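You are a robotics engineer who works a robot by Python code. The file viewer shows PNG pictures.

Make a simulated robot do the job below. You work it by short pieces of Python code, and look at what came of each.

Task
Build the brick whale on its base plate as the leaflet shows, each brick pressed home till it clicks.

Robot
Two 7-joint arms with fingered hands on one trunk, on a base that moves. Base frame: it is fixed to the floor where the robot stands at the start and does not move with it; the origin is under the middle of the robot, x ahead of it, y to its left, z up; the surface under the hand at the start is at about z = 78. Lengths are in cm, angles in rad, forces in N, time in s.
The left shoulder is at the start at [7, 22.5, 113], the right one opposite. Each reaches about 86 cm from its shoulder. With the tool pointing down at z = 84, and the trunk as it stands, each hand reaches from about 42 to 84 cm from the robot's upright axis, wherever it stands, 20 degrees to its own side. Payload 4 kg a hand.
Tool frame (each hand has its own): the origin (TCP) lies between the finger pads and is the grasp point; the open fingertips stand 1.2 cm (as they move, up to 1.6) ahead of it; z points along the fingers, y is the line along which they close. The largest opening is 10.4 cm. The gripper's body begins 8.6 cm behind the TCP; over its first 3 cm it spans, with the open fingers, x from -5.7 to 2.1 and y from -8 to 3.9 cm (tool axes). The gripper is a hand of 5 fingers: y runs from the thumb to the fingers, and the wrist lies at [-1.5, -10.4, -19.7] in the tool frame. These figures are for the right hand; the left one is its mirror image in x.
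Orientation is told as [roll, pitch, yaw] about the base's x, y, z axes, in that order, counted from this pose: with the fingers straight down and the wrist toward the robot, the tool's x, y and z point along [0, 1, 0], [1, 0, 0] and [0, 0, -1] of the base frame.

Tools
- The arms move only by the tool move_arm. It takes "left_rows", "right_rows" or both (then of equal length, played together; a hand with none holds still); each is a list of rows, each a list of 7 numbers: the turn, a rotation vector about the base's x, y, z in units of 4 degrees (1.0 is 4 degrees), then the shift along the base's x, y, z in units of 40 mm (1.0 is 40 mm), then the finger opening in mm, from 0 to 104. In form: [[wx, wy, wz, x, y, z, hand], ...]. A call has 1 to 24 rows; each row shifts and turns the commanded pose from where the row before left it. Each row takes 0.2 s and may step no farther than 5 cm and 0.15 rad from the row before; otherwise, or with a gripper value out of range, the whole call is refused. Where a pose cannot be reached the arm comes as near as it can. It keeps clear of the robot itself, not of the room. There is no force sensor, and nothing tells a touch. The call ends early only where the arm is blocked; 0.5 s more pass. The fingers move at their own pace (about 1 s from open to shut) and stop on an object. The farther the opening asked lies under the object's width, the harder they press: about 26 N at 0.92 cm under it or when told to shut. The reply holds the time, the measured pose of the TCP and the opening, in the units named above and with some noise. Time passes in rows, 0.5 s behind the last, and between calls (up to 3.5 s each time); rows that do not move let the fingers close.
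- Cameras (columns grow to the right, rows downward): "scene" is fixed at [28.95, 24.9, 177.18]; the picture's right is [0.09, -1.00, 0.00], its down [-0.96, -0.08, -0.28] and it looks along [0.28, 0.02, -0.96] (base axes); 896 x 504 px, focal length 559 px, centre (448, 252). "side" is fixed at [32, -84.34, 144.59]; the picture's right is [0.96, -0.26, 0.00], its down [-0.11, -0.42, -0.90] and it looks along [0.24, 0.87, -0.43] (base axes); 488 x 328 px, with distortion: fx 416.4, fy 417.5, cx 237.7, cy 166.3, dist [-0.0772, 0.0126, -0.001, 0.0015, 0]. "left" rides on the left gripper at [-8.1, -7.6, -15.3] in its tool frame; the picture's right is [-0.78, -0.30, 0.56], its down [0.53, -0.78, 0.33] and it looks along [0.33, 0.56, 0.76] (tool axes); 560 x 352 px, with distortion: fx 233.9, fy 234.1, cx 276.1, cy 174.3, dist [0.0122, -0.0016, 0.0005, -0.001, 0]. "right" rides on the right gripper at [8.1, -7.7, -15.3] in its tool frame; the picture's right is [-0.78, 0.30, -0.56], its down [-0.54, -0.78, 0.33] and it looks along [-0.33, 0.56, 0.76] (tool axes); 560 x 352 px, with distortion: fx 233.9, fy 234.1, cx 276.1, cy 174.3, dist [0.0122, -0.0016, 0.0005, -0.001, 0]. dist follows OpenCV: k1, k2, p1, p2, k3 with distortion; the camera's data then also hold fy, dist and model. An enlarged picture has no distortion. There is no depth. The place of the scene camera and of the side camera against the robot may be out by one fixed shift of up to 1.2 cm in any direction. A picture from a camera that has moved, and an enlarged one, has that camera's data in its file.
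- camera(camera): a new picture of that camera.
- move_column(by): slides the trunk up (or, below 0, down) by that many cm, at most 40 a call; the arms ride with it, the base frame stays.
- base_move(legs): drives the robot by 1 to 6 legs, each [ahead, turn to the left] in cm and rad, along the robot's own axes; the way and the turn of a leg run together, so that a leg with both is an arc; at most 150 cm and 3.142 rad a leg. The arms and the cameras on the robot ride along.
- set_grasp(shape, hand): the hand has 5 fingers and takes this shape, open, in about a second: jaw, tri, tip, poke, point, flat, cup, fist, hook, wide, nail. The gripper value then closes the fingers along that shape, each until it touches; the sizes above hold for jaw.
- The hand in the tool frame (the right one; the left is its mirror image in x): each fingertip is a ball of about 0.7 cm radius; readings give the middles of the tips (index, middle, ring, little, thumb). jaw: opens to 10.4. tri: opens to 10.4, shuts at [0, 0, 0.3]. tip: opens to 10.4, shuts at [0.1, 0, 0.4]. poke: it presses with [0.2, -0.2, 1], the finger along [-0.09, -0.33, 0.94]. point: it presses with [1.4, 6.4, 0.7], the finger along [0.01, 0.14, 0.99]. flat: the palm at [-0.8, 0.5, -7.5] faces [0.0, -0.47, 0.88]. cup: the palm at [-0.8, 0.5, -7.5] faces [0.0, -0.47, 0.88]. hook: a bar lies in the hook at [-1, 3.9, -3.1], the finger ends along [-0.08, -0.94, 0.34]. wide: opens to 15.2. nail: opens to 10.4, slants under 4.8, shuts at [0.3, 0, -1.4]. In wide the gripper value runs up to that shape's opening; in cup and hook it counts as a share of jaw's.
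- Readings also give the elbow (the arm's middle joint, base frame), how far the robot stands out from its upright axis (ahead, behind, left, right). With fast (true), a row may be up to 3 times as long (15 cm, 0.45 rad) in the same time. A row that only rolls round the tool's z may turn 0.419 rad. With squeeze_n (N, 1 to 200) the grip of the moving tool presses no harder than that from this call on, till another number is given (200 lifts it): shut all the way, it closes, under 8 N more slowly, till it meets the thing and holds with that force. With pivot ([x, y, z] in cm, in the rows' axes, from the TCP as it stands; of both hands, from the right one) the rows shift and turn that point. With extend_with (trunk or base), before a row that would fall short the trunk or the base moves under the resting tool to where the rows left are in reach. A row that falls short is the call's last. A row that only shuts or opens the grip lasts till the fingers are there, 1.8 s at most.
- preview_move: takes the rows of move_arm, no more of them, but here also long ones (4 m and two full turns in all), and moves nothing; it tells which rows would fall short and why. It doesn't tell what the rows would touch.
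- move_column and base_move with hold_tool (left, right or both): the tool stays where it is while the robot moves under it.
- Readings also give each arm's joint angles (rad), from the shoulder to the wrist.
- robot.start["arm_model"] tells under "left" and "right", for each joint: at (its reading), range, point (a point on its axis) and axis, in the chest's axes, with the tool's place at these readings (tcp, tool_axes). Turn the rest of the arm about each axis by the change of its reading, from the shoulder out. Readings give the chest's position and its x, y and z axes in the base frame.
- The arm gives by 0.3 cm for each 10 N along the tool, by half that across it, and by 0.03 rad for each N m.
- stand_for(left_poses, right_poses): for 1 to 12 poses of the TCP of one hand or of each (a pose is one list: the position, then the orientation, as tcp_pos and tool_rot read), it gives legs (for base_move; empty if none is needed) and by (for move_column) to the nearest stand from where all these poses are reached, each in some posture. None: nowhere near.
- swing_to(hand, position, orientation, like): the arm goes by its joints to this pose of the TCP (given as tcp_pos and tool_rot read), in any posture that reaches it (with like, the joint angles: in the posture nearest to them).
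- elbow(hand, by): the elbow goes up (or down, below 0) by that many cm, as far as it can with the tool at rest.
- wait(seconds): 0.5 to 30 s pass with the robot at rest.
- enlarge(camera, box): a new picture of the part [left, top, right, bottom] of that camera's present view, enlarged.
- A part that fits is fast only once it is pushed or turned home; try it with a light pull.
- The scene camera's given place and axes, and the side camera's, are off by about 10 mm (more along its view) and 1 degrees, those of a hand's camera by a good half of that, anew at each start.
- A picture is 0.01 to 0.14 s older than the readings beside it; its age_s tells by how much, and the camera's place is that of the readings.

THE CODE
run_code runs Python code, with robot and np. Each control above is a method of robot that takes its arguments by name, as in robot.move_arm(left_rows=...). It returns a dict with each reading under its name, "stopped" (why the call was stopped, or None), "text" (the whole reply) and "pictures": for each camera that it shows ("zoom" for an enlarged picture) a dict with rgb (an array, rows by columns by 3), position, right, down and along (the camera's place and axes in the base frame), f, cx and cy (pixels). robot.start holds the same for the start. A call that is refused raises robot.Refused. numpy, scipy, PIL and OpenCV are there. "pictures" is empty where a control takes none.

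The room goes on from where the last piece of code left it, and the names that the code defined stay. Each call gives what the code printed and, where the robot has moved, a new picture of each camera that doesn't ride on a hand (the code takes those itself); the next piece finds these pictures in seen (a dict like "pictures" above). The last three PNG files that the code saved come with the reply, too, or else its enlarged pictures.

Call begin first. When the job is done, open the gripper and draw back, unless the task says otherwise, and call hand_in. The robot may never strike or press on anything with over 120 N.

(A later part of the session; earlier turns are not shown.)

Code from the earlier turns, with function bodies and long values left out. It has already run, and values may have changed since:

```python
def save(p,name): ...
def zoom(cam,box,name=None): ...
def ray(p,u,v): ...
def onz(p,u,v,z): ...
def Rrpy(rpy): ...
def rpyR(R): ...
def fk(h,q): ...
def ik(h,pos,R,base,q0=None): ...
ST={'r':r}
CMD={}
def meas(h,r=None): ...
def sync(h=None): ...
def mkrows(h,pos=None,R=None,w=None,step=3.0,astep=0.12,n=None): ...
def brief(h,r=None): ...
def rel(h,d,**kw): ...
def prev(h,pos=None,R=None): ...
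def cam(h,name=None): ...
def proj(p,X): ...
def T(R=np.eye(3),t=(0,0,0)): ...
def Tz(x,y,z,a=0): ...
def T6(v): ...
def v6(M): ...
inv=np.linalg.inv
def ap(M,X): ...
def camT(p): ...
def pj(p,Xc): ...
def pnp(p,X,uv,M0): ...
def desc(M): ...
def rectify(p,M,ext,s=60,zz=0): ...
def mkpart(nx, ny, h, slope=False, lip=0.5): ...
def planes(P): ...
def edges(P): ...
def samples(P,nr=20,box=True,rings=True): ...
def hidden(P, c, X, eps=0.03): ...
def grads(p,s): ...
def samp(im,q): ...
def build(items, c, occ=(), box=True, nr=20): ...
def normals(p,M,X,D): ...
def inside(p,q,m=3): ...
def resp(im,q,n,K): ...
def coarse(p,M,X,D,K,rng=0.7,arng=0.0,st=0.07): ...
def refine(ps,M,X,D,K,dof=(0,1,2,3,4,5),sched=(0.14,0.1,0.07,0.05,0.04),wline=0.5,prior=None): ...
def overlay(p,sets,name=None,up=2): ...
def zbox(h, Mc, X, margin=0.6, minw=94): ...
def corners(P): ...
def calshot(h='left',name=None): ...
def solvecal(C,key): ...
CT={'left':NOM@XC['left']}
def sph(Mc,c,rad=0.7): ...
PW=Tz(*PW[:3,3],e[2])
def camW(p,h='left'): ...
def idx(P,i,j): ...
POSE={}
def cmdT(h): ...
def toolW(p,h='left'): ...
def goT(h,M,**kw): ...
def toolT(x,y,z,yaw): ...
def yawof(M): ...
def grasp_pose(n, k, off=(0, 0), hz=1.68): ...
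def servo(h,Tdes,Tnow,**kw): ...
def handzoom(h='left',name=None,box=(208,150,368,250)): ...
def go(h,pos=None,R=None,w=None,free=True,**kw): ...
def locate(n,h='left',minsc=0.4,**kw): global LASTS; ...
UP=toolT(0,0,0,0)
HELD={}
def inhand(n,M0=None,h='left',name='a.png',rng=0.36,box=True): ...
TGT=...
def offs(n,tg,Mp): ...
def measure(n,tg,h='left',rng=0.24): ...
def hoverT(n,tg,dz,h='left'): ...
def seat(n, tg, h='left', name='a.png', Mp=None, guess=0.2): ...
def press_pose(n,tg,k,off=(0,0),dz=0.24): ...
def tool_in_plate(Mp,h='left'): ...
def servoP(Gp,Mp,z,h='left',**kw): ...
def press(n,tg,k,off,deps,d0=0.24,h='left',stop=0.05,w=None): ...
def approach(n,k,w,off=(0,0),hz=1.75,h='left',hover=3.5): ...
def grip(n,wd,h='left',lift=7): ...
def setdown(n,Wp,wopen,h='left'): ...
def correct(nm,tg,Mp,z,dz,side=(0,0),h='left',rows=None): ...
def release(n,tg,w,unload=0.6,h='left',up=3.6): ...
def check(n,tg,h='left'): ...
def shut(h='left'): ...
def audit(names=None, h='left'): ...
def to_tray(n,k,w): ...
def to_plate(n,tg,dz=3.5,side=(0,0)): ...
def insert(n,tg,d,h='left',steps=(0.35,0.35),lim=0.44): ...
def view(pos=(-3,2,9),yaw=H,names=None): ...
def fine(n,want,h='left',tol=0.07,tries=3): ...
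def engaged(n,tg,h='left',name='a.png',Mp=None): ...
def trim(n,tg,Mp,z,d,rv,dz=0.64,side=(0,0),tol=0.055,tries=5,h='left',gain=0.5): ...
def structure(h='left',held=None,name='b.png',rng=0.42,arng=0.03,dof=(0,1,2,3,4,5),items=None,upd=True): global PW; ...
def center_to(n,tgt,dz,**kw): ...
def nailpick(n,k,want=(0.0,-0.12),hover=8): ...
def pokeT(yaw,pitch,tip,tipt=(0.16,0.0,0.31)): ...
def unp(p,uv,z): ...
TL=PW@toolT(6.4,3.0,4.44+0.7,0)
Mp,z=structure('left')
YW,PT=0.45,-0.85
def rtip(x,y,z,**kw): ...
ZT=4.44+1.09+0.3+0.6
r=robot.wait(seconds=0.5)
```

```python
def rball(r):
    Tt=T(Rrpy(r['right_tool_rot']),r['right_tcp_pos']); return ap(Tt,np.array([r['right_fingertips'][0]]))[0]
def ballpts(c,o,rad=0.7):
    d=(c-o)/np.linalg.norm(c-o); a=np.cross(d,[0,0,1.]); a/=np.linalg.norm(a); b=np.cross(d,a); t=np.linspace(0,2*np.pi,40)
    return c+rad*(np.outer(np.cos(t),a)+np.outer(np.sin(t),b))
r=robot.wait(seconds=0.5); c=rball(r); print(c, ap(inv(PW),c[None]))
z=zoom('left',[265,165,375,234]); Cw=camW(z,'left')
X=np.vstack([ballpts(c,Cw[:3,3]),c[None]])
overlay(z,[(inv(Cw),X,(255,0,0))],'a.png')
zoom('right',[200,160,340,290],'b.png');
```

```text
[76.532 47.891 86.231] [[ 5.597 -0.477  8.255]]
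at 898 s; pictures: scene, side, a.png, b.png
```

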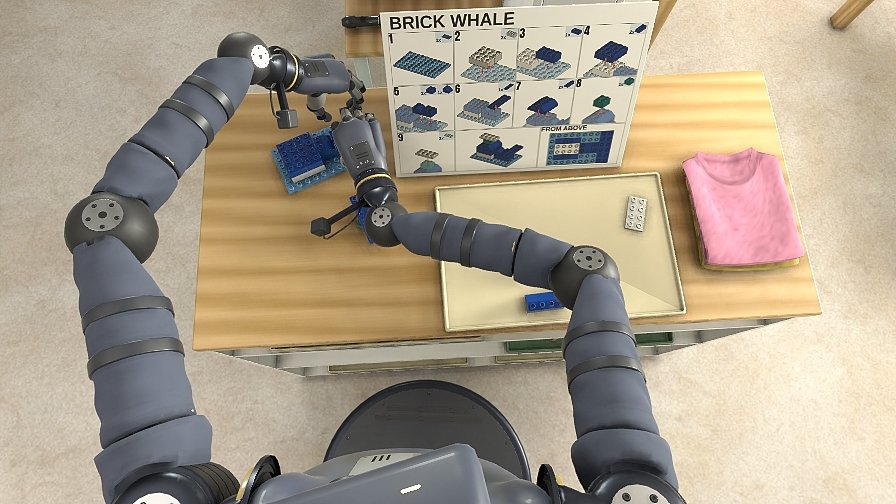

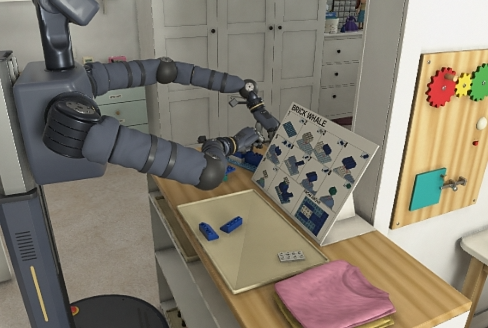

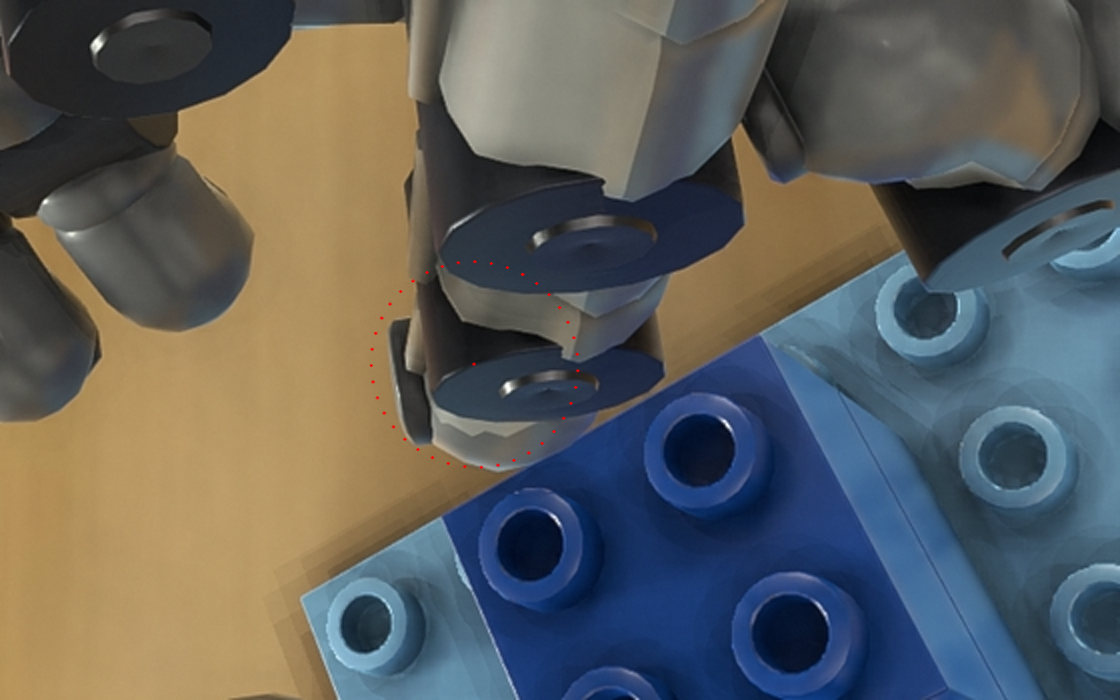

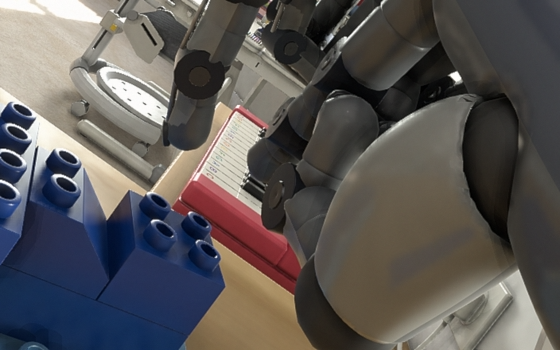

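```python
rtip(5.6,-4,ZT+4.5,step=1.5,quiet=True)
goT('right',pokeT(YW,PT,[68,38,96]),step=2.5,quiet=True); goT('right',pokeT(0.3,PT,[69,16,99]),step=2.5); print(ST['r']['right_elbow'])
rel('left',[0,0,5],quiet=True)
n='bplate'
G=grasp_pose(n,-1,(2.9,0),hz=0.68); print(G[:3,3],rpyR(G[:3,:3]))
goT('left',Tz(0,0,8)@G,w=46,quiet=True); goT('left',Tz(0,0,3)@G,quiet=True,step=1.5); r=robot.wait(seconds=0.7); print(r['left_fingertips'])
Wp,im,z,M=locate(n,rng=0.6,arng=0.06,name='a.png'); POSE[n]=Wp; HELD[n]=M
G=grasp_pose(n,-1,(2.9,0),hz=0.68); servo('left',Tz(0,0,1.4)@G,toolW(z,'left'),quiet=True,step=1.0); robot.wait(seconds=0.5)
p=cam('left'); HELD[n]=inv(camW(p,'left'))@POSE[n]
fine(n,(0.1,-2.9,-0.68),tol=0.07,tries=4); cam('left','c.png'); print(robot.wait(seconds=0.5)['left_fingertips'])
```

```text
right tcp [68.81, 15.61, 99.05] rot [0.01, -0.852, 0.296] w 0.01 | cmd [68.82 15.78 99.2 ] [ 0.   -0.85  0.3 ] q [ 1.28  1.09 -1.56  2.31 -0.24 -0.98  1.64] stop None
[38.33, -21.18, 107.55]
[64.649 43.414 80.892] [-0.001 -0.002 -1.039]
[[-0.81, 3.01, 0.37], [0.96, 3.05, 0.41], [2.53, -0.65, -5.46], [3.65, -0.87, -6.18], [0.03, -3.05, 0.27]]
bplate 0.87 {'n': 476, 'inl': 0.99, 'mad': 0.18, 'bias': [0.11, 0.12]} xyz [62.074 41.961 80.312] rpy(deg) [-0.11  0.03 30.47]
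bplate in hand 0.82 {'n': 895, 'inl': 0.96, 'mad': 0.22, 'bias': [0.1, 0.15]} xyz [ 0.047 -2.84  -2.046] rpy(deg) [ 0.23 -0.44 90.3 ]
bplate in hand 0.8 {'n': 898, 'inl': 0.94, 'mad': 0.23, 'bias': [0.09, 0.17]} xyz [ 0.234 -2.97  -0.911] rpy(deg) [ 0.16 -0.41 90.31]
bplate in hand 0.8 {'n': 895, 'inl': 0.94, 'mad': 0.24, 'bias': [0.07, 0.18]} xyz [ 0.102 -2.888 -0.712] rpy(deg) [ 0.18 -0.38 90.3 ]
[[-0.81, 3.01, 0.37], [0.96, 3.05, 0.41], [2.53, -0.65, -5.46], [3.65, -0.87, -6.18], [0.03, -3.05, 0.27]]
at 912 s; pictures: scene, side, a.png, b.png, c.png
```

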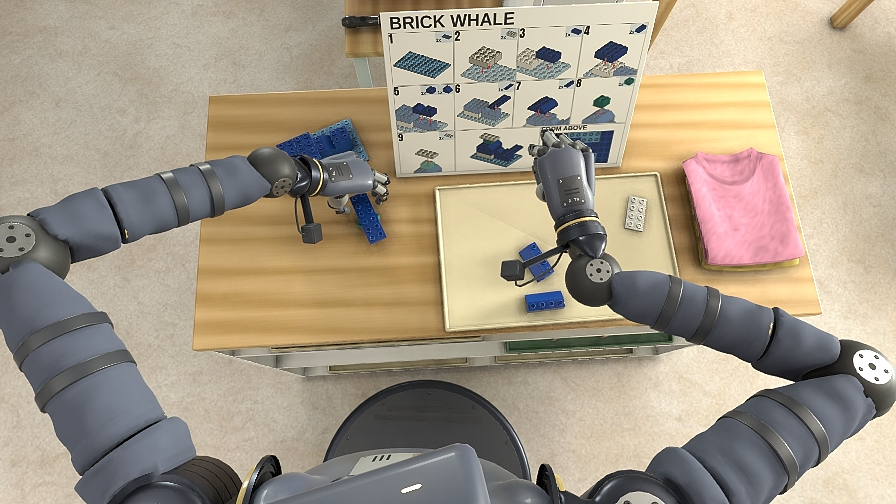

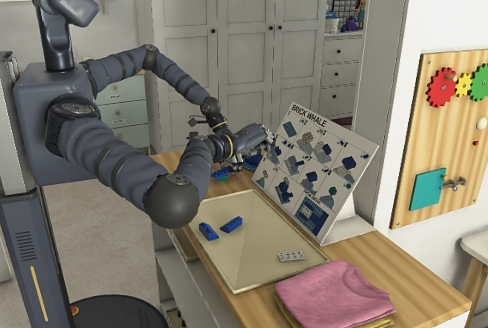

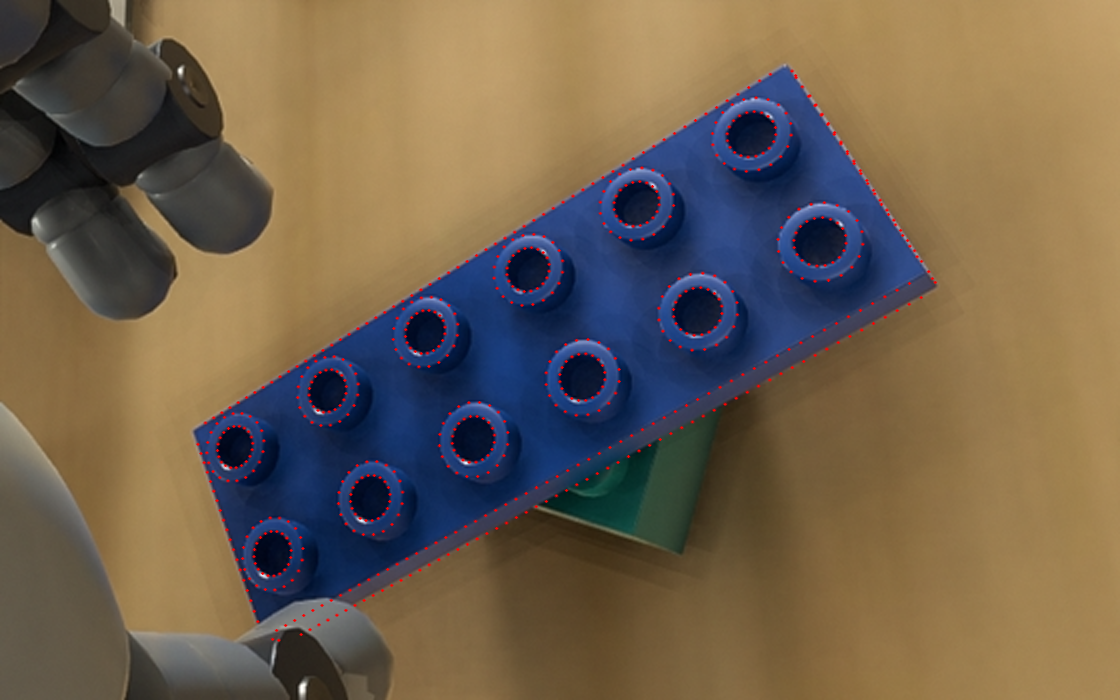

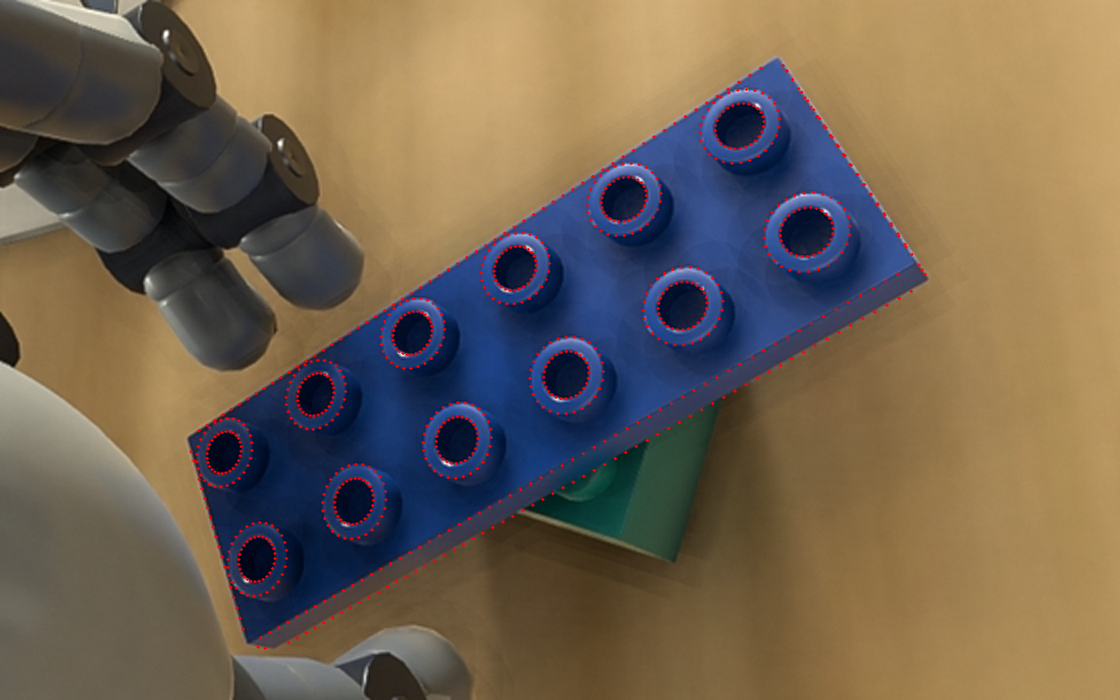

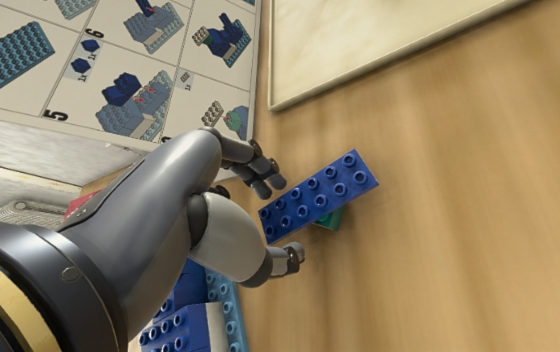

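```python
go('left',w=36,quiet=True); r=go('left',w=20,quiet=True,squeeze_n=12); r=robot.wait(seconds=1.0); print(r['left_fingertips'],r['left_width'])
inhand(n,name='b.png')
rel('left',[0,0,0.45],n=2,quiet=True)
for i in range(8):
    r=robot.wait(seconds=2.5); M,z,info=inhand(n,name='c.png'); print('   t',r['clock'],desc(camW(z,'left')@M),r['left_width'])
    if info['inl']<0.6: break
```

```text
[[-0.87, 1.89, 0.39], [0.86, 2.04, 0.41], [2.52, -0.58, -6.49], [3.67, -0.61, -6.96], [0.03, -2.06, 0.33]] 2.63
bplate in hand 0.76 {'n': 870, 'inl': 0.91, 'mad': 0.22, 'bias': [0.06, 0.18]} xyz [ 0.048 -2.91  -0.688] rpy(deg) [ 0.91 -1.39 89.54]
bplate in hand 0.84 {'n': 870, 'inl': 0.9, 'mad': 0.23, 'bias': [0.05, 0.18]} xyz [ 0.099 -2.937 -0.744] rpy(deg) [ 0.16 -2.39 91.32]
   t 918.5 xyz [62.133 41.921 80.679] rpy(deg) [-0.07 -2.41 31.65] 2.56
bplate in hand 0.75 {'n': 846, 'inl': 0.91, 'mad': 0.24, 'bias': [0.08, 0.17]} xyz [ 0.055 -2.907 -0.718] rpy(deg) [ 0.48 -1.66 90.12]
   t 921.0 xyz [62.137 41.975 80.694] rpy(deg) [ 0.26 -1.7  30.45] 2.56
bplate in hand 0.84 {'n': 852, 'inl': 0.91, 'mad': 0.24, 'bias': [0.07, 0.17]} xyz [ 0.055 -2.907 -0.718] rpy(deg) [ 0.49 -1.67 90.12]
   t 923.5 xyz [62.137 41.975 80.695] rpy(deg) [ 0.26 -1.7  30.45] 2.56
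bplate in hand 0.76 {'n': 855, 'inl': 0.92, 'mad': 0.22, 'bias': [0.09, 0.15]} xyz [-0.032 -2.891 -0.617] rpy(deg) [ 0.93  0.11 88.33]
   t 926.0 xyz [62.106 42.059 80.795] rpy(deg) [ 0.71  0.07 28.65] 2.61
bplate in hand 0.8 {'n': 869, 'inl': 0.92, 'mad': 0.26, 'bias': [0.08, 0.17]} xyz [ 0.026 -2.927 -0.631] rpy(deg) [ 0.86 -0.05 89.54]
   t 928.5 xyz [62.104 41.989 80.782] rpy(deg) [ 0.64 -0.08 29.86] 2.61
bplate in hand 0.83 {'n': 868, 'inl': 0.91, 'mad': 0.25, 'bias': [0.08, 0.17]} xyz [ 0.026 -2.927 -0.631] rpy(deg) [ 0.86 -0.05 89.53]
   t 931.0 xyz [62.104 41.989 80.782] rpy(deg) [ 0.64 -0.08 29.85] 2.61
bplate in hand 0.8 {'n': 873, 'inl': 0.92, 'mad': 0.23, 'bias': [0.08, 0.18]} xyz [ 0.057 -2.921 -0.664] rpy(deg) [ 0.56 -0.92 90.4 ]
   t 933.5 xyz [62.125 41.965 80.759] rpy(deg) [ 0.34 -0.95 30.72] 2.64
bplate in hand 0.79 {'n': 877, 'inl': 0.93, 'mad': 0.24, 'bias': [0.07, 0.15]} xyz [ 0.003 -2.889 -0.673] rpy(deg) [ 0.1  -0.9  89.68]
   t 936.0 xyz [62.125 42.029 80.74 ] rpy(deg) [-0.12 -0.93 30.  ] 2.61
at 936 s; pictures: scene, side, b.png, c.png
```

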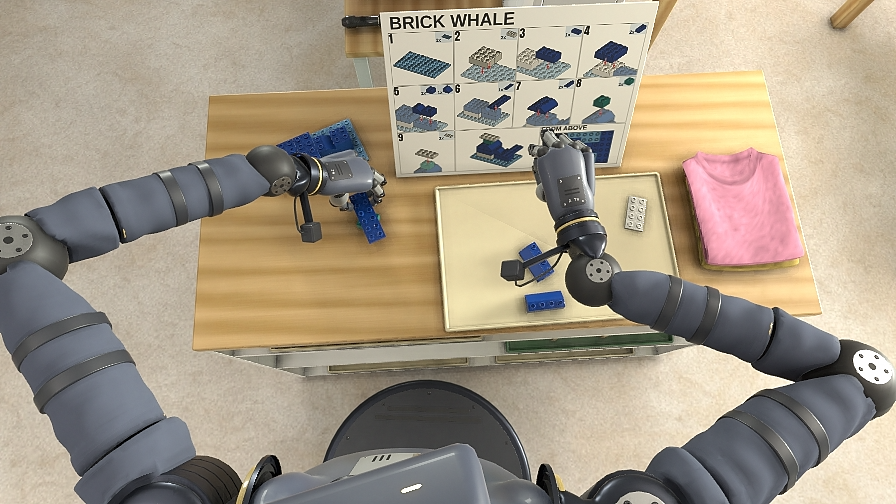

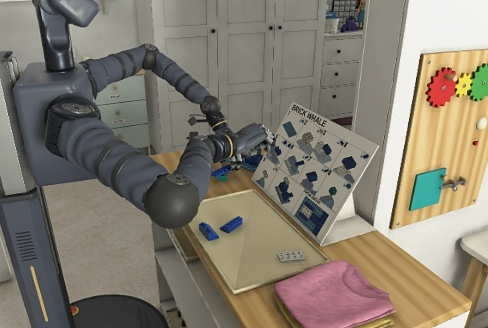

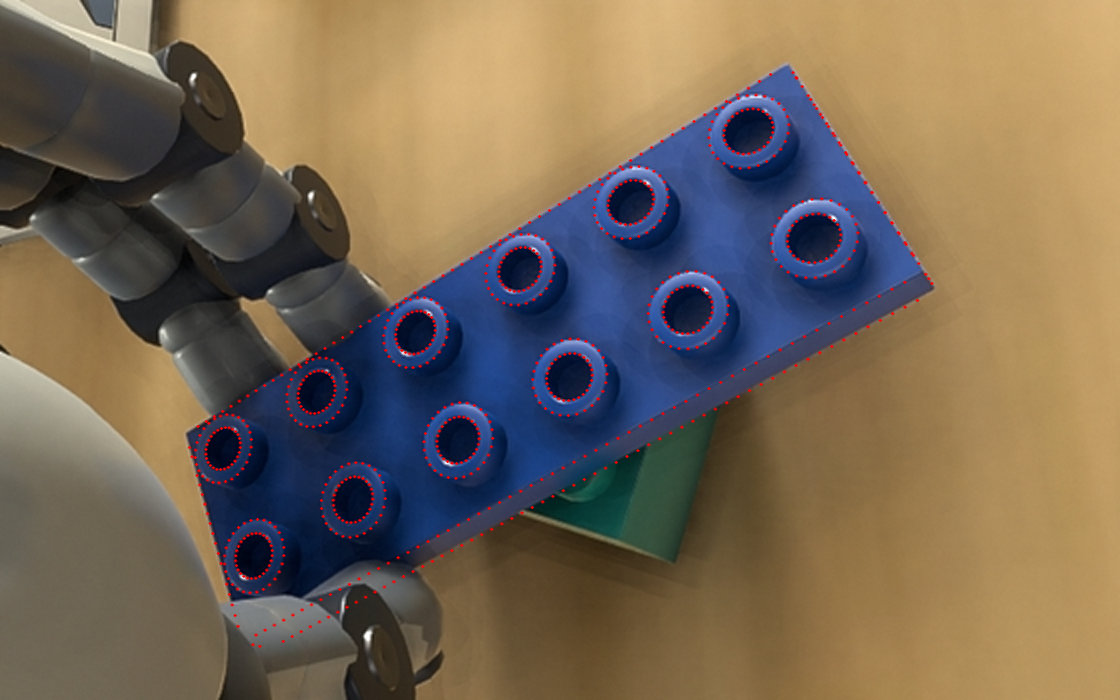

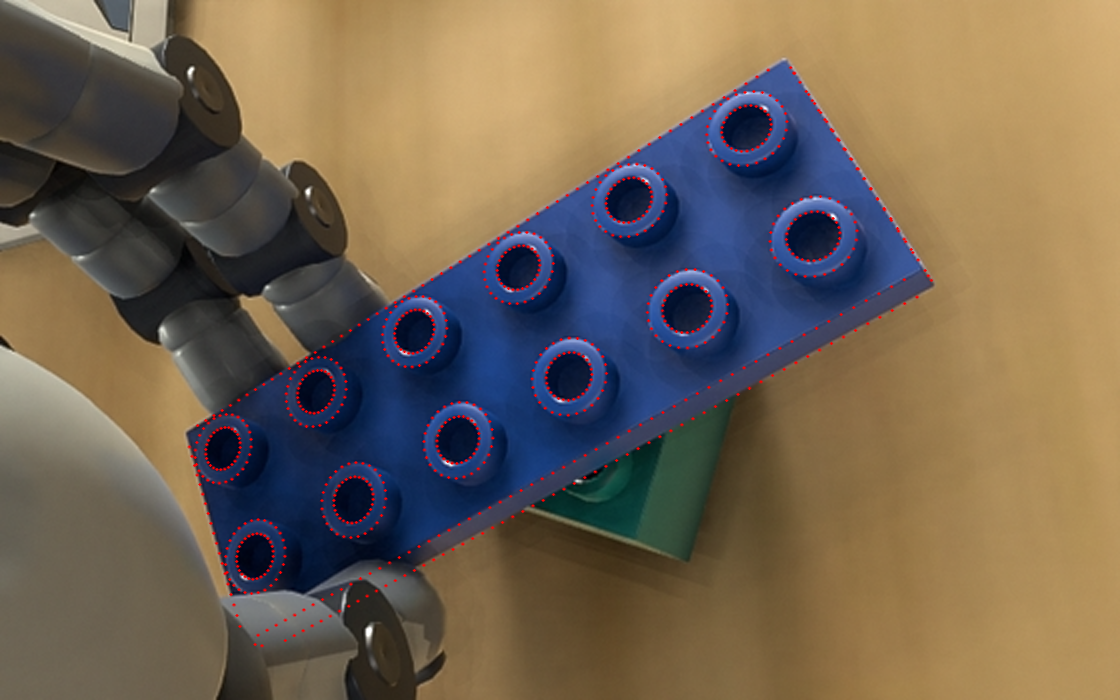

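```python
r=go('left',w=20,quiet=True,squeeze_n=200)
for i in range(8):
    r=robot.wait(seconds=2.0); M,z,info=inhand(n,name='c.png'); print('   t',r['clock'],r['left_width'])
    if info['inl']<0.6: break
print(r['left_fingertips'])
```

```text
bplate in hand 0.78 {'n': 863, 'inl': 0.9, 'mad': 0.22, 'bias': [0.08, 0.16]} xyz [ 0.022 -2.945 -0.697] rpy(deg) [ 0.91 -1.84 89.48]
   t 938.6 2.57
bplate in hand 0.79 {'n': 851, 'inl': 0.9, 'mad': 0.24, 'bias': [0.08, 0.18]} xyz [ 0.061 -2.924 -0.659] rpy(deg) [ 1.06 -0.9  90.25]
   t 940.6 2.57
bplate in hand 0.83 {'n': 868, 'inl': 0.9, 'mad': 0.24, 'bias': [0.08, 0.18]} xyz [ 0.062 -2.923 -0.661] rpy(deg) [ 1.06 -0.92 90.26]
   t 942.6 2.57
bplate in hand 0.83 {'n': 862, 'inl': 0.91, 'mad': 0.25, 'bias': [0.07, 0.17]} xyz [ 0.056 -2.917 -0.619] rpy(deg) [ 0.57 -0.47 90.26]
   t 944.6 2.63
bplate in hand 0.8 {'n': 865, 'inl': 0.91, 'mad': 0.24, 'bias': [0.09, 0.17]} xyz [ 0.043 -2.893 -0.648] rpy(deg) [ 0.79 -0.29 90.04]
   t 946.6 2.49
bplate in hand 0.77 {'n': 873, 'inl': 0.93, 'mad': 0.24, 'bias': [0.1, 0.16]} xyz [-0.023 -2.909 -0.663] rpy(deg) [ 0.48 -0.36 89.07]
   t 948.6 2.49
bplate in hand 0.73 {'n': 861, 'inl': 0.9, 'mad': 0.22, 'bias': [0.06, 0.18]} xyz [ 0.068 -2.925 -0.689] rpy(deg) [ 0.88 -1.12 90.2 ]
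   t 950.6 2.51
bplate in hand 0.83 {'n': 868, 'inl': 0.9, 'mad': 0.23, 'bias': [0.06, 0.18]} xyz [ 0.068 -2.924 -0.689] rpy(deg) [ 0.88 -1.11 90.18]
   t 952.6 2.51
[[-0.89, 2.02, 0.37], [0.85, 2.04, 0.42], [2.56, -0.47, -6.5], [3.77, -0.66, -7.05], [-0.01, -2.15, 0.36]]
at 953 s; pictures: scene, side, c.png
```

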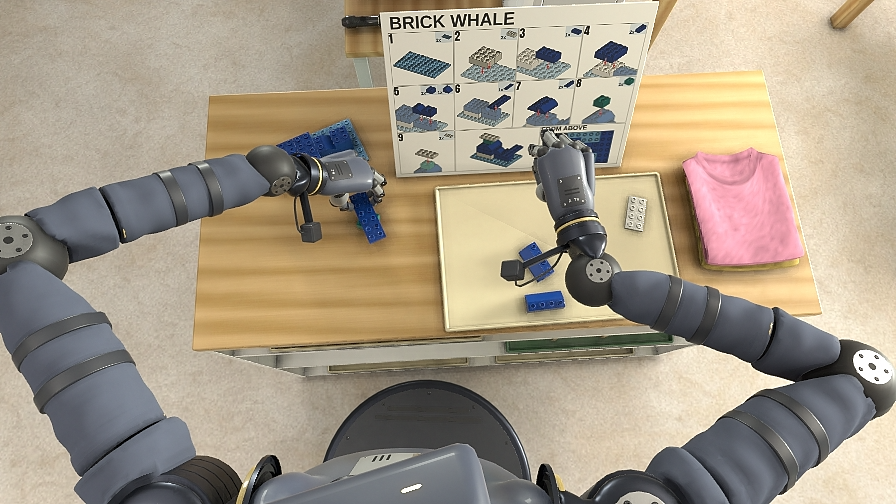

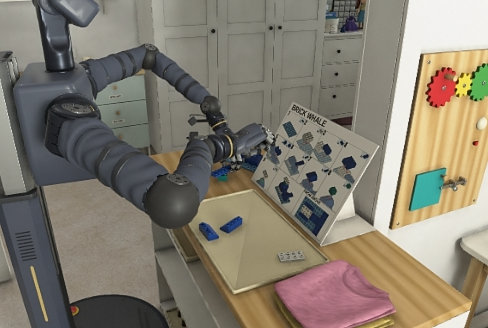

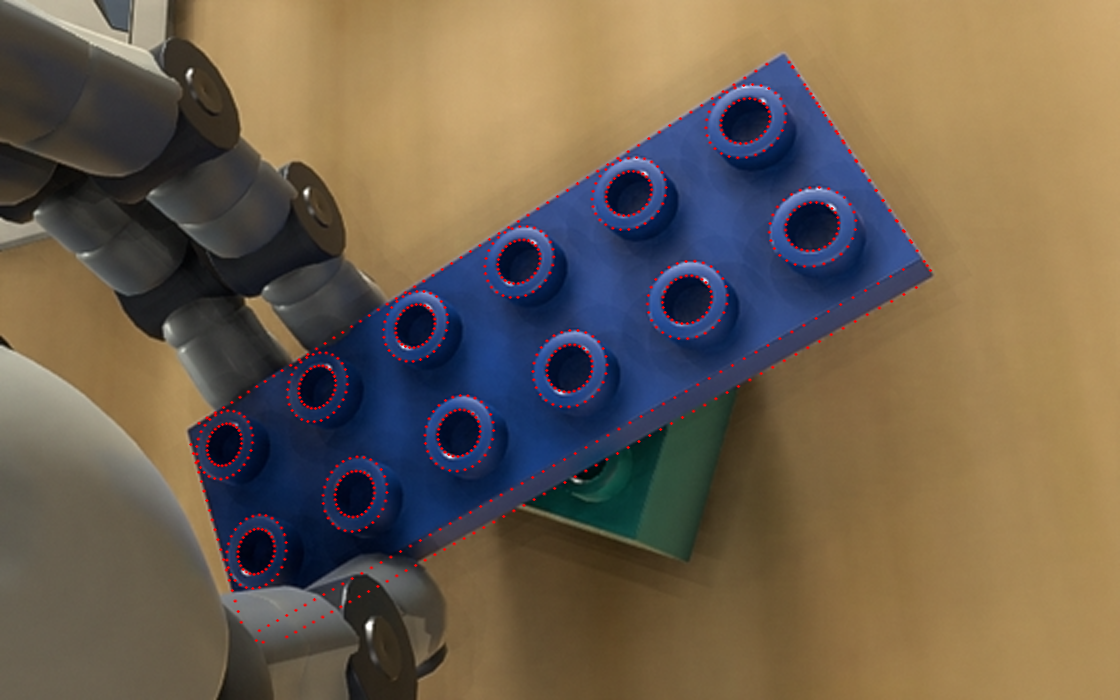

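```python
tg='p6'
Th=PW@Tz(0,0,3.0)@TGT[tg]@inv(CT['left']@HELD[n]); print(Th[:3,3],rpyR(Th[:3,:3]))
c=CMD['left'][0].copy(); c[2]=Th[2,3]+0.5; go('left',c,step=1.5,quiet=True)
goT('left',Th,step=2.0,quiet=True)
Mp,z,d,rv=measure(n,tg)
correct(n,tg,Mp,z,1.3); Mp,z,d,rv=measure(n,tg)
correct(n,tg,Mp,z,0.8); Mp,z,d,rv=measure(n,tg)
Mp,z,d,rv=trim(n,tg,Mp,z,d,rv,dz=0.64)
```

```text
[79.833 49.03  86.001] [-0.019 -0.015 -1.03 ]
bplate in hand 0.79 {'n': 870, 'inl': 0.9, 'mad': 0.23, 'bias': [0.08, 0.17]} xyz [ 0.028 -2.877 -0.671] rpy(deg) [ 1.16 -0.91 89.47]
structure 0.71 {'n': 983, 'inl': 0.93, 'mad': 0.17, 'bias': [0.09, 0.05]} xyz [74.135 52.842 77.994] rpy(deg) [ -0.13   0.05 -58.67]
  OFFSET (plate axes) cm [-0.392 -0.148  2.719] deg [ 0.48  0.4  -1.05]
bplate in hand 0.84 {'n': 871, 'inl': 0.9, 'mad': 0.24, 'bias': [0.07, 0.15]} xyz [ 0.028 -2.875 -0.672] rpy(deg) [ 1.14 -0.9  89.45]
structure 0.66 {'n': 879, 'inl': 0.96, 'mad': 0.16, 'bias': [0.07, 0.05]} xyz [74.139 52.908 77.973] rpy(deg) [ -0.16   0.12 -58.82]
  OFFSET (plate axes) cm [ 0.004 -0.01   1.277] deg [-0.47 -0.23 -0.06]
bplate in hand 0.84 {'n': 874, 'inl': 0.9, 'mad': 0.24, 'bias': [0.07, 0.16]} xyz [ 0.029 -2.874 -0.673] rpy(deg) [ 1.12 -0.93 89.46]
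structure 0.65 {'n': 863, 'inl': 0.96, 'mad': 0.15, 'bias': [0.06, 0.08]} xyz [74.022 53.029 77.92 ] rpy(deg) [  0.01   0.2  -58.7 ]
  OFFSET (plate axes) cm [-0.002  0.019  0.885] deg [ 0.22  0.   -0.  ]
bplate in hand 0.84 {'n': 875, 'inl': 0.9, 'mad': 0.24, 'bias': [0.07, 0.16]} xyz [ 0.031 -2.874 -0.675] rpy(deg) [ 1.11 -0.93 89.46]
structure 0.62 {'n': 850, 'inl': 0.94, 'mad': 0.17, 'bias': [0.1, 0.06]} xyz [74.106 52.928 78.08 ] rpy(deg) [  0.02   0.17 -58.68]
  OFFSET (plate axes) cm [0.012 0.04  0.66 ] deg [ 0.19 -0.01  0.  ]
at 961 s; pictures: scene, side, a.png, b.png
```

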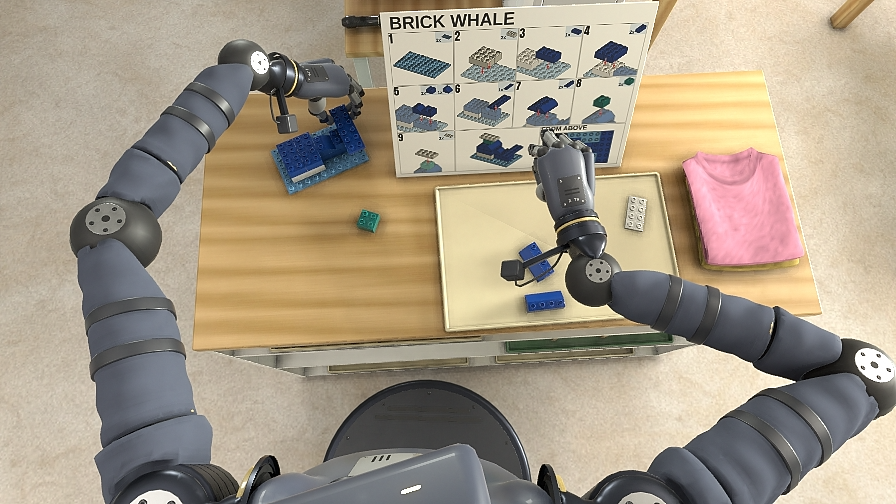

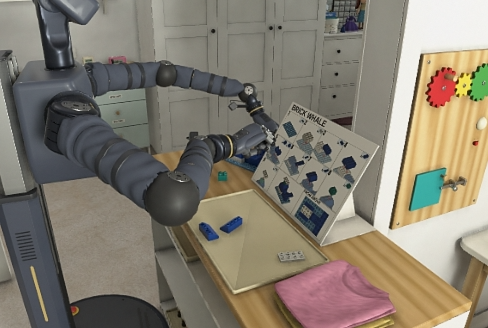

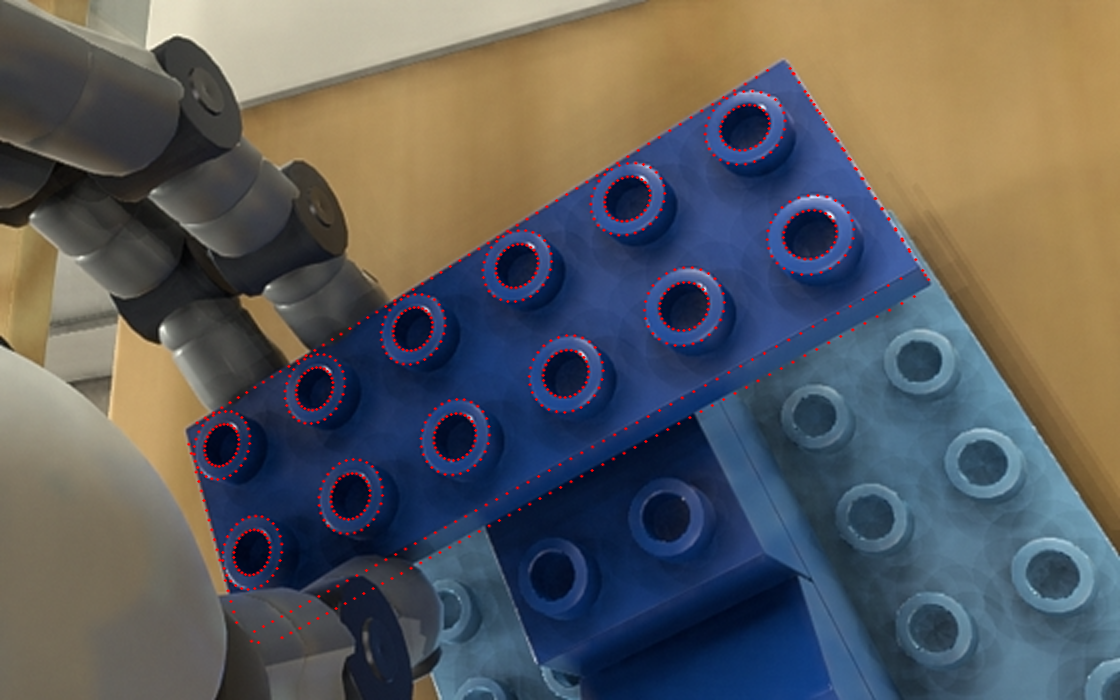

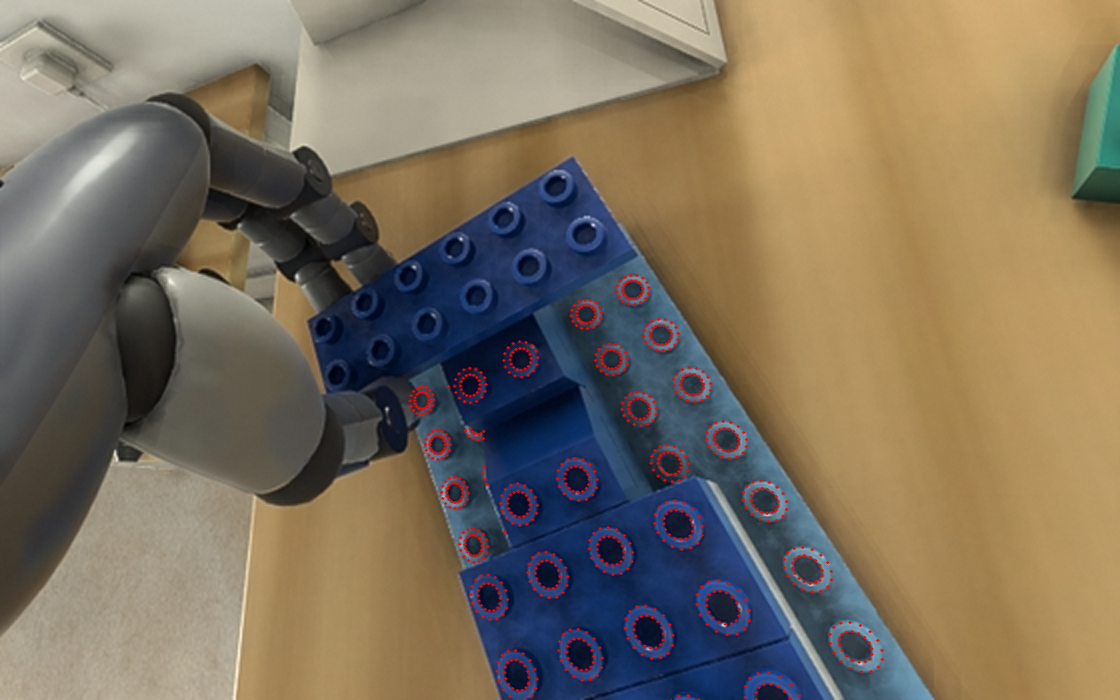

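```python
rel('left',[0,0,0.5],n=2,quiet=True)
goT('right',pokeT(YW,PT,[68,38,96]),step=2.5,quiet=True); rtip(5.6,-7,ZT+5,step=1.5); print(ST['r']['right_elbow'])
Mp,z,d,rv=measure(n,tg)
correct(n,tg,Mp,z,0.75); Mp,z,d,rv=measure(n,tg)
Mp,z,d,rv=trim(n,tg,Mp,z,d,rv,dz=0.64,tol=0.05)
if np.abs(d[:2]).max()<0.06:
    rel('left',[0,0,-(d[2]-0.30)],n=2,free=False,quiet=True); Mp,z,d,rv=measure(n,tg)
    rel('left',[0,0,-0.15],n=1,free=False,quiet=True); Mp,z,d,rv=measure(n,tg)
```

```text
right tcp [70.82, 43.92, 89.65] rot [0.008, -0.848, 0.438] w 0.01 | cmd [70.9  44.26 89.71] [ 0.   -0.85  0.45] q [ 1.12  0.22 -1.64  1.68 -0.43 -1.11  1.66] stop None
[49.72, 2.82, 99.31]
bplate in hand 0.83 {'n': 874, 'inl': 0.91, 'mad': 0.21, 'bias': [0.05, 0.14]} xyz [-0.013 -2.901 -0.68 ] rpy(deg) [ 0.4  -1.06 89.44]
structure 0.67 {'n': 874, 'inl': 0.95, 'mad': 0.17, 'bias': [0.1, 0.07]} xyz [74.041 53.017 78.116] rpy(deg) [ -0.03   0.15 -58.66]
  OFFSET (plate axes) cm [-0.     0.032  1.232] deg [ 0.36 -0.74 -0.05]
bplate in hand 0.85 {'n': 873, 'inl': 0.91, 'mad': 0.21, 'bias': [0.07, 0.15]} xyz [-0.011 -2.9   -0.683] rpy(deg) [ 0.36 -1.08 89.45]
structure 0.63 {'n': 854, 'inl': 0.92, 'mad': 0.17, 'bias': [0.05, 0.08]} xyz [74.093 52.868 78.001] rpy(deg) [ -0.1    0.02 -58.69]
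  OFFSET (plate axes) cm [-0.008 -0.055  0.803] deg [-0.34  0.16 -0.02]
bplate in hand 0.85 {'n': 878, 'inl': 0.9, 'mad': 0.21, 'bias': [0.06, 0.15]} xyz [-0.011 -2.9   -0.683] rpy(deg) [ 0.36 -1.1  89.45]
structure 0.64 {'n': 858, 'inl': 0.93, 'mad': 0.16, 'bias': [0.07, 0.08]} xyz [74.064 52.972 78.071] rpy(deg) [ -0.07   0.08 -58.71]
  OFFSET (plate axes) cm [-0.147 -0.082  0.582] deg [-0.31  0.11 -0.02]
bplate in hand 0.85 {'n': 873, 'inl': 0.9, 'mad': 0.21, 'bias': [0.05, 0.14]} xyz [-0.012 -2.901 -0.681] rpy(deg) [ 0.36 -1.09 89.45]
structure 0.64 {'n': 854, 'inl': 0.93, 'mad': 0.16, 'bias': [0.06, 0.07]} xyz [74.059 52.91  78.103] rpy(deg) [ -0.18   0.1  -58.75]
  OFFSET (plate axes) cm [-0.006 -0.019  0.548] deg [-0.3   0.15 -0.  ]
bplate in hand 0.85 {'n': 874, 'inl': 0.89, 'mad': 0.22, 'bias': [0.07, 0.15]} xyz [-0.012 -2.901 -0.682] rpy(deg) [ 0.37 -1.08 89.44]
structure 0.64 {'n': 844, 'inl': 0.92, 'mad': 0.17, 'bias': [0.06, 0.06]} xyz [74.088 52.942 78.092] rpy(deg) [ -0.16   0.17 -58.76]
  OFFSET (plate axes) cm [-0.013  0.012  0.391] deg [-0.32  0.13 -0.04]
bplate in hand 0.77 {'n': 877, 'inl': 0.89, 'mad': 0.23, 'bias': [0.03, 0.15]} xyz [-0.011 -2.902 -0.623] rpy(deg) [ 0.47  0.   89.44]
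structure 0.65 {'n': 847, 'inl': 0.93, 'mad': 0.17, 'bias': [0.07, 0.04]} xyz [74.16  52.804 78.036] rpy(deg) [ -0.18   0.09 -58.67]
  OFFSET (plate axes) cm [-0.     0.006  0.339] deg [-1.41  0.21 -0.14]
at 972 s; pictures: scene, side, a.png, b.png
```

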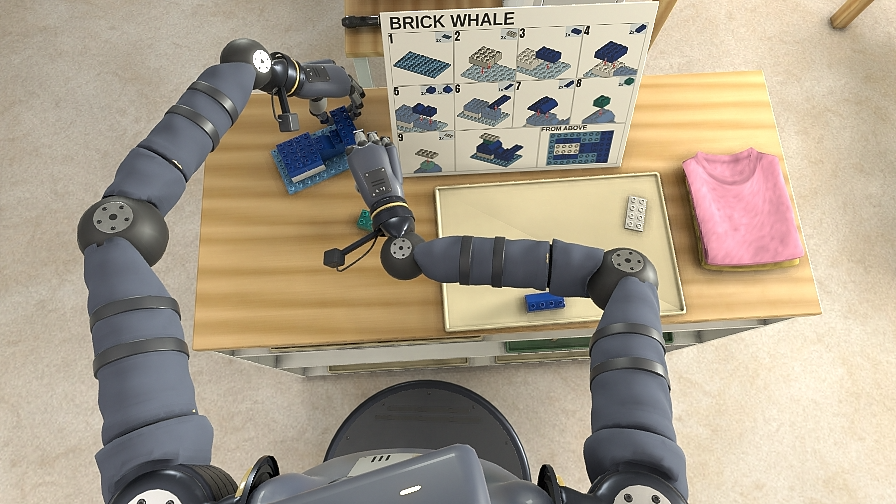

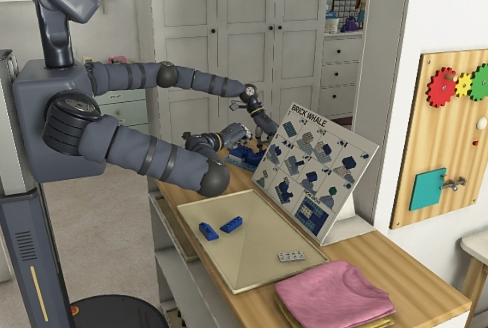

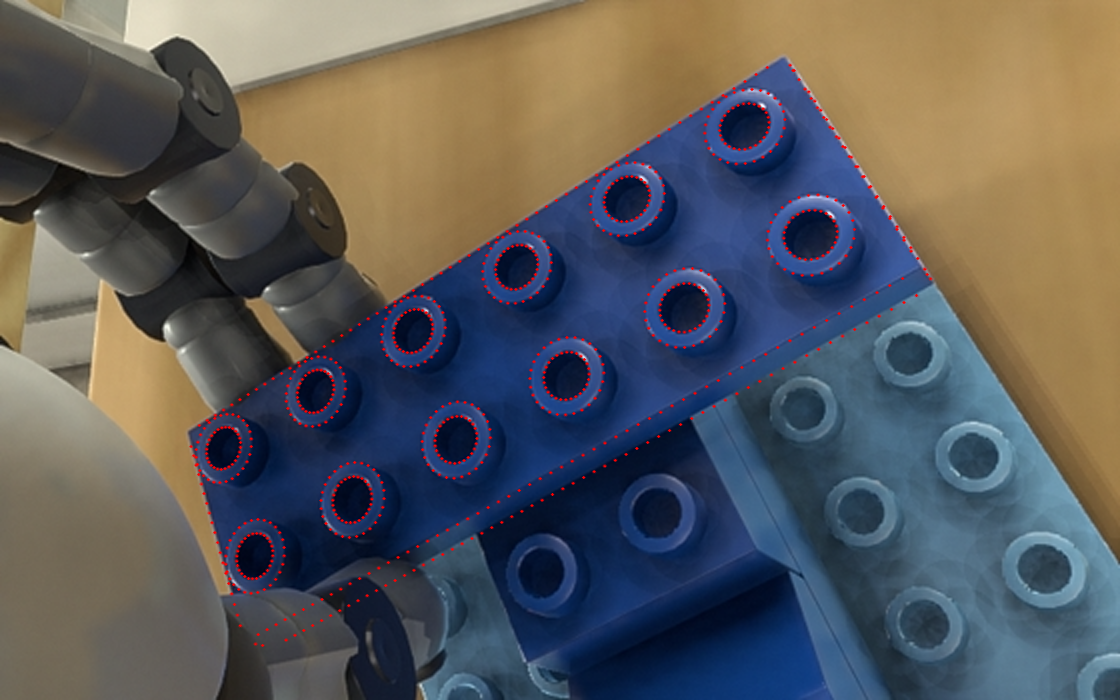

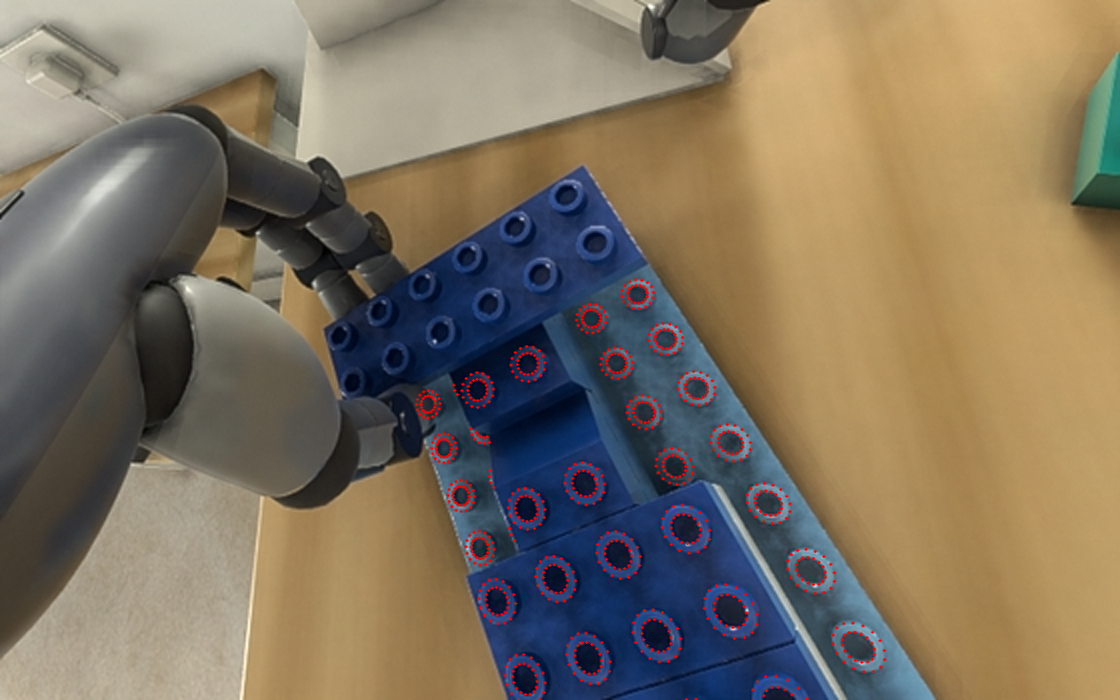

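```python
def rservo(want,tries=3,tol=0.08,**kw):
    for i in range(tries):
        r=robot.wait(seconds=0.5); ST['r']=r; c=ap(inv(PW),rball(r)[None])[0]; e=np.array(want)-c; print('  right ball in plate',c)
        if np.abs(e).max()<tol: break
        rel('right',PW[:3,:3]@e*0.9,quiet=True,step=0.7,**kw)
def showball(name='c.png',box=(265,165,375,234)):
    r=robot.wait(seconds=0.5); c=rball(r); z=zoom('left',list(box)); Cw=camW(z,'left')
    X=np.vstack([ballpts(c,Cw[:3,3]),c[None]]); overlay(z,[(inv(Cw),X,(255,0,0))],name); print('ball',ap(inv(PW),c[None])[0],r['right_fingertips'][0],'left tcp',r['left_tcp_pos'],'chest',r['chest position'])
rtip(5.6,-3,ZT+3,step=1.2,quiet=True); rtip(5.6,-0.3,ZT+1.6,step=0.8,quiet=True)
rservo((5.62,0.0,6.45+0.7))
Mp,z,d,rv=measure(n,tg)
showball()
```

```text
right ball in plate [ 5.534 -0.415  7.885]
  right ball in plate [ 5.627 -0.109  7.165]
  right ball in plate [ 5.646 -0.038  7.275]
bplate in hand 0.44 {'n': 576, 'inl': 0.57, 'mad': 0.33, 'bias': [0.11, 0.13]} xyz [ 0.06  -2.924 -0.652] rpy(deg) [ 0.64 -0.18 89.68]
structure 0.62 {'n': 838, 'inl': 0.9, 'mad': 0.19, 'bias': [0.07, 0.08]} xyz [74.159 52.744 78.039] rpy(deg) [ -0.22   0.05 -58.82]
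  OFFSET (plate axes) cm [0.013 0.024 0.293] deg [-1.18  0.42  0.22]
ball [5.596 0.182 7.151] [0.16, 0.02, 0.31] left tcp [80.07, 49.12, 83.42] chest [11.69, 27.83, 113.63]
at 979 s; pictures: scene, side, a.png, b.png, c.png
```

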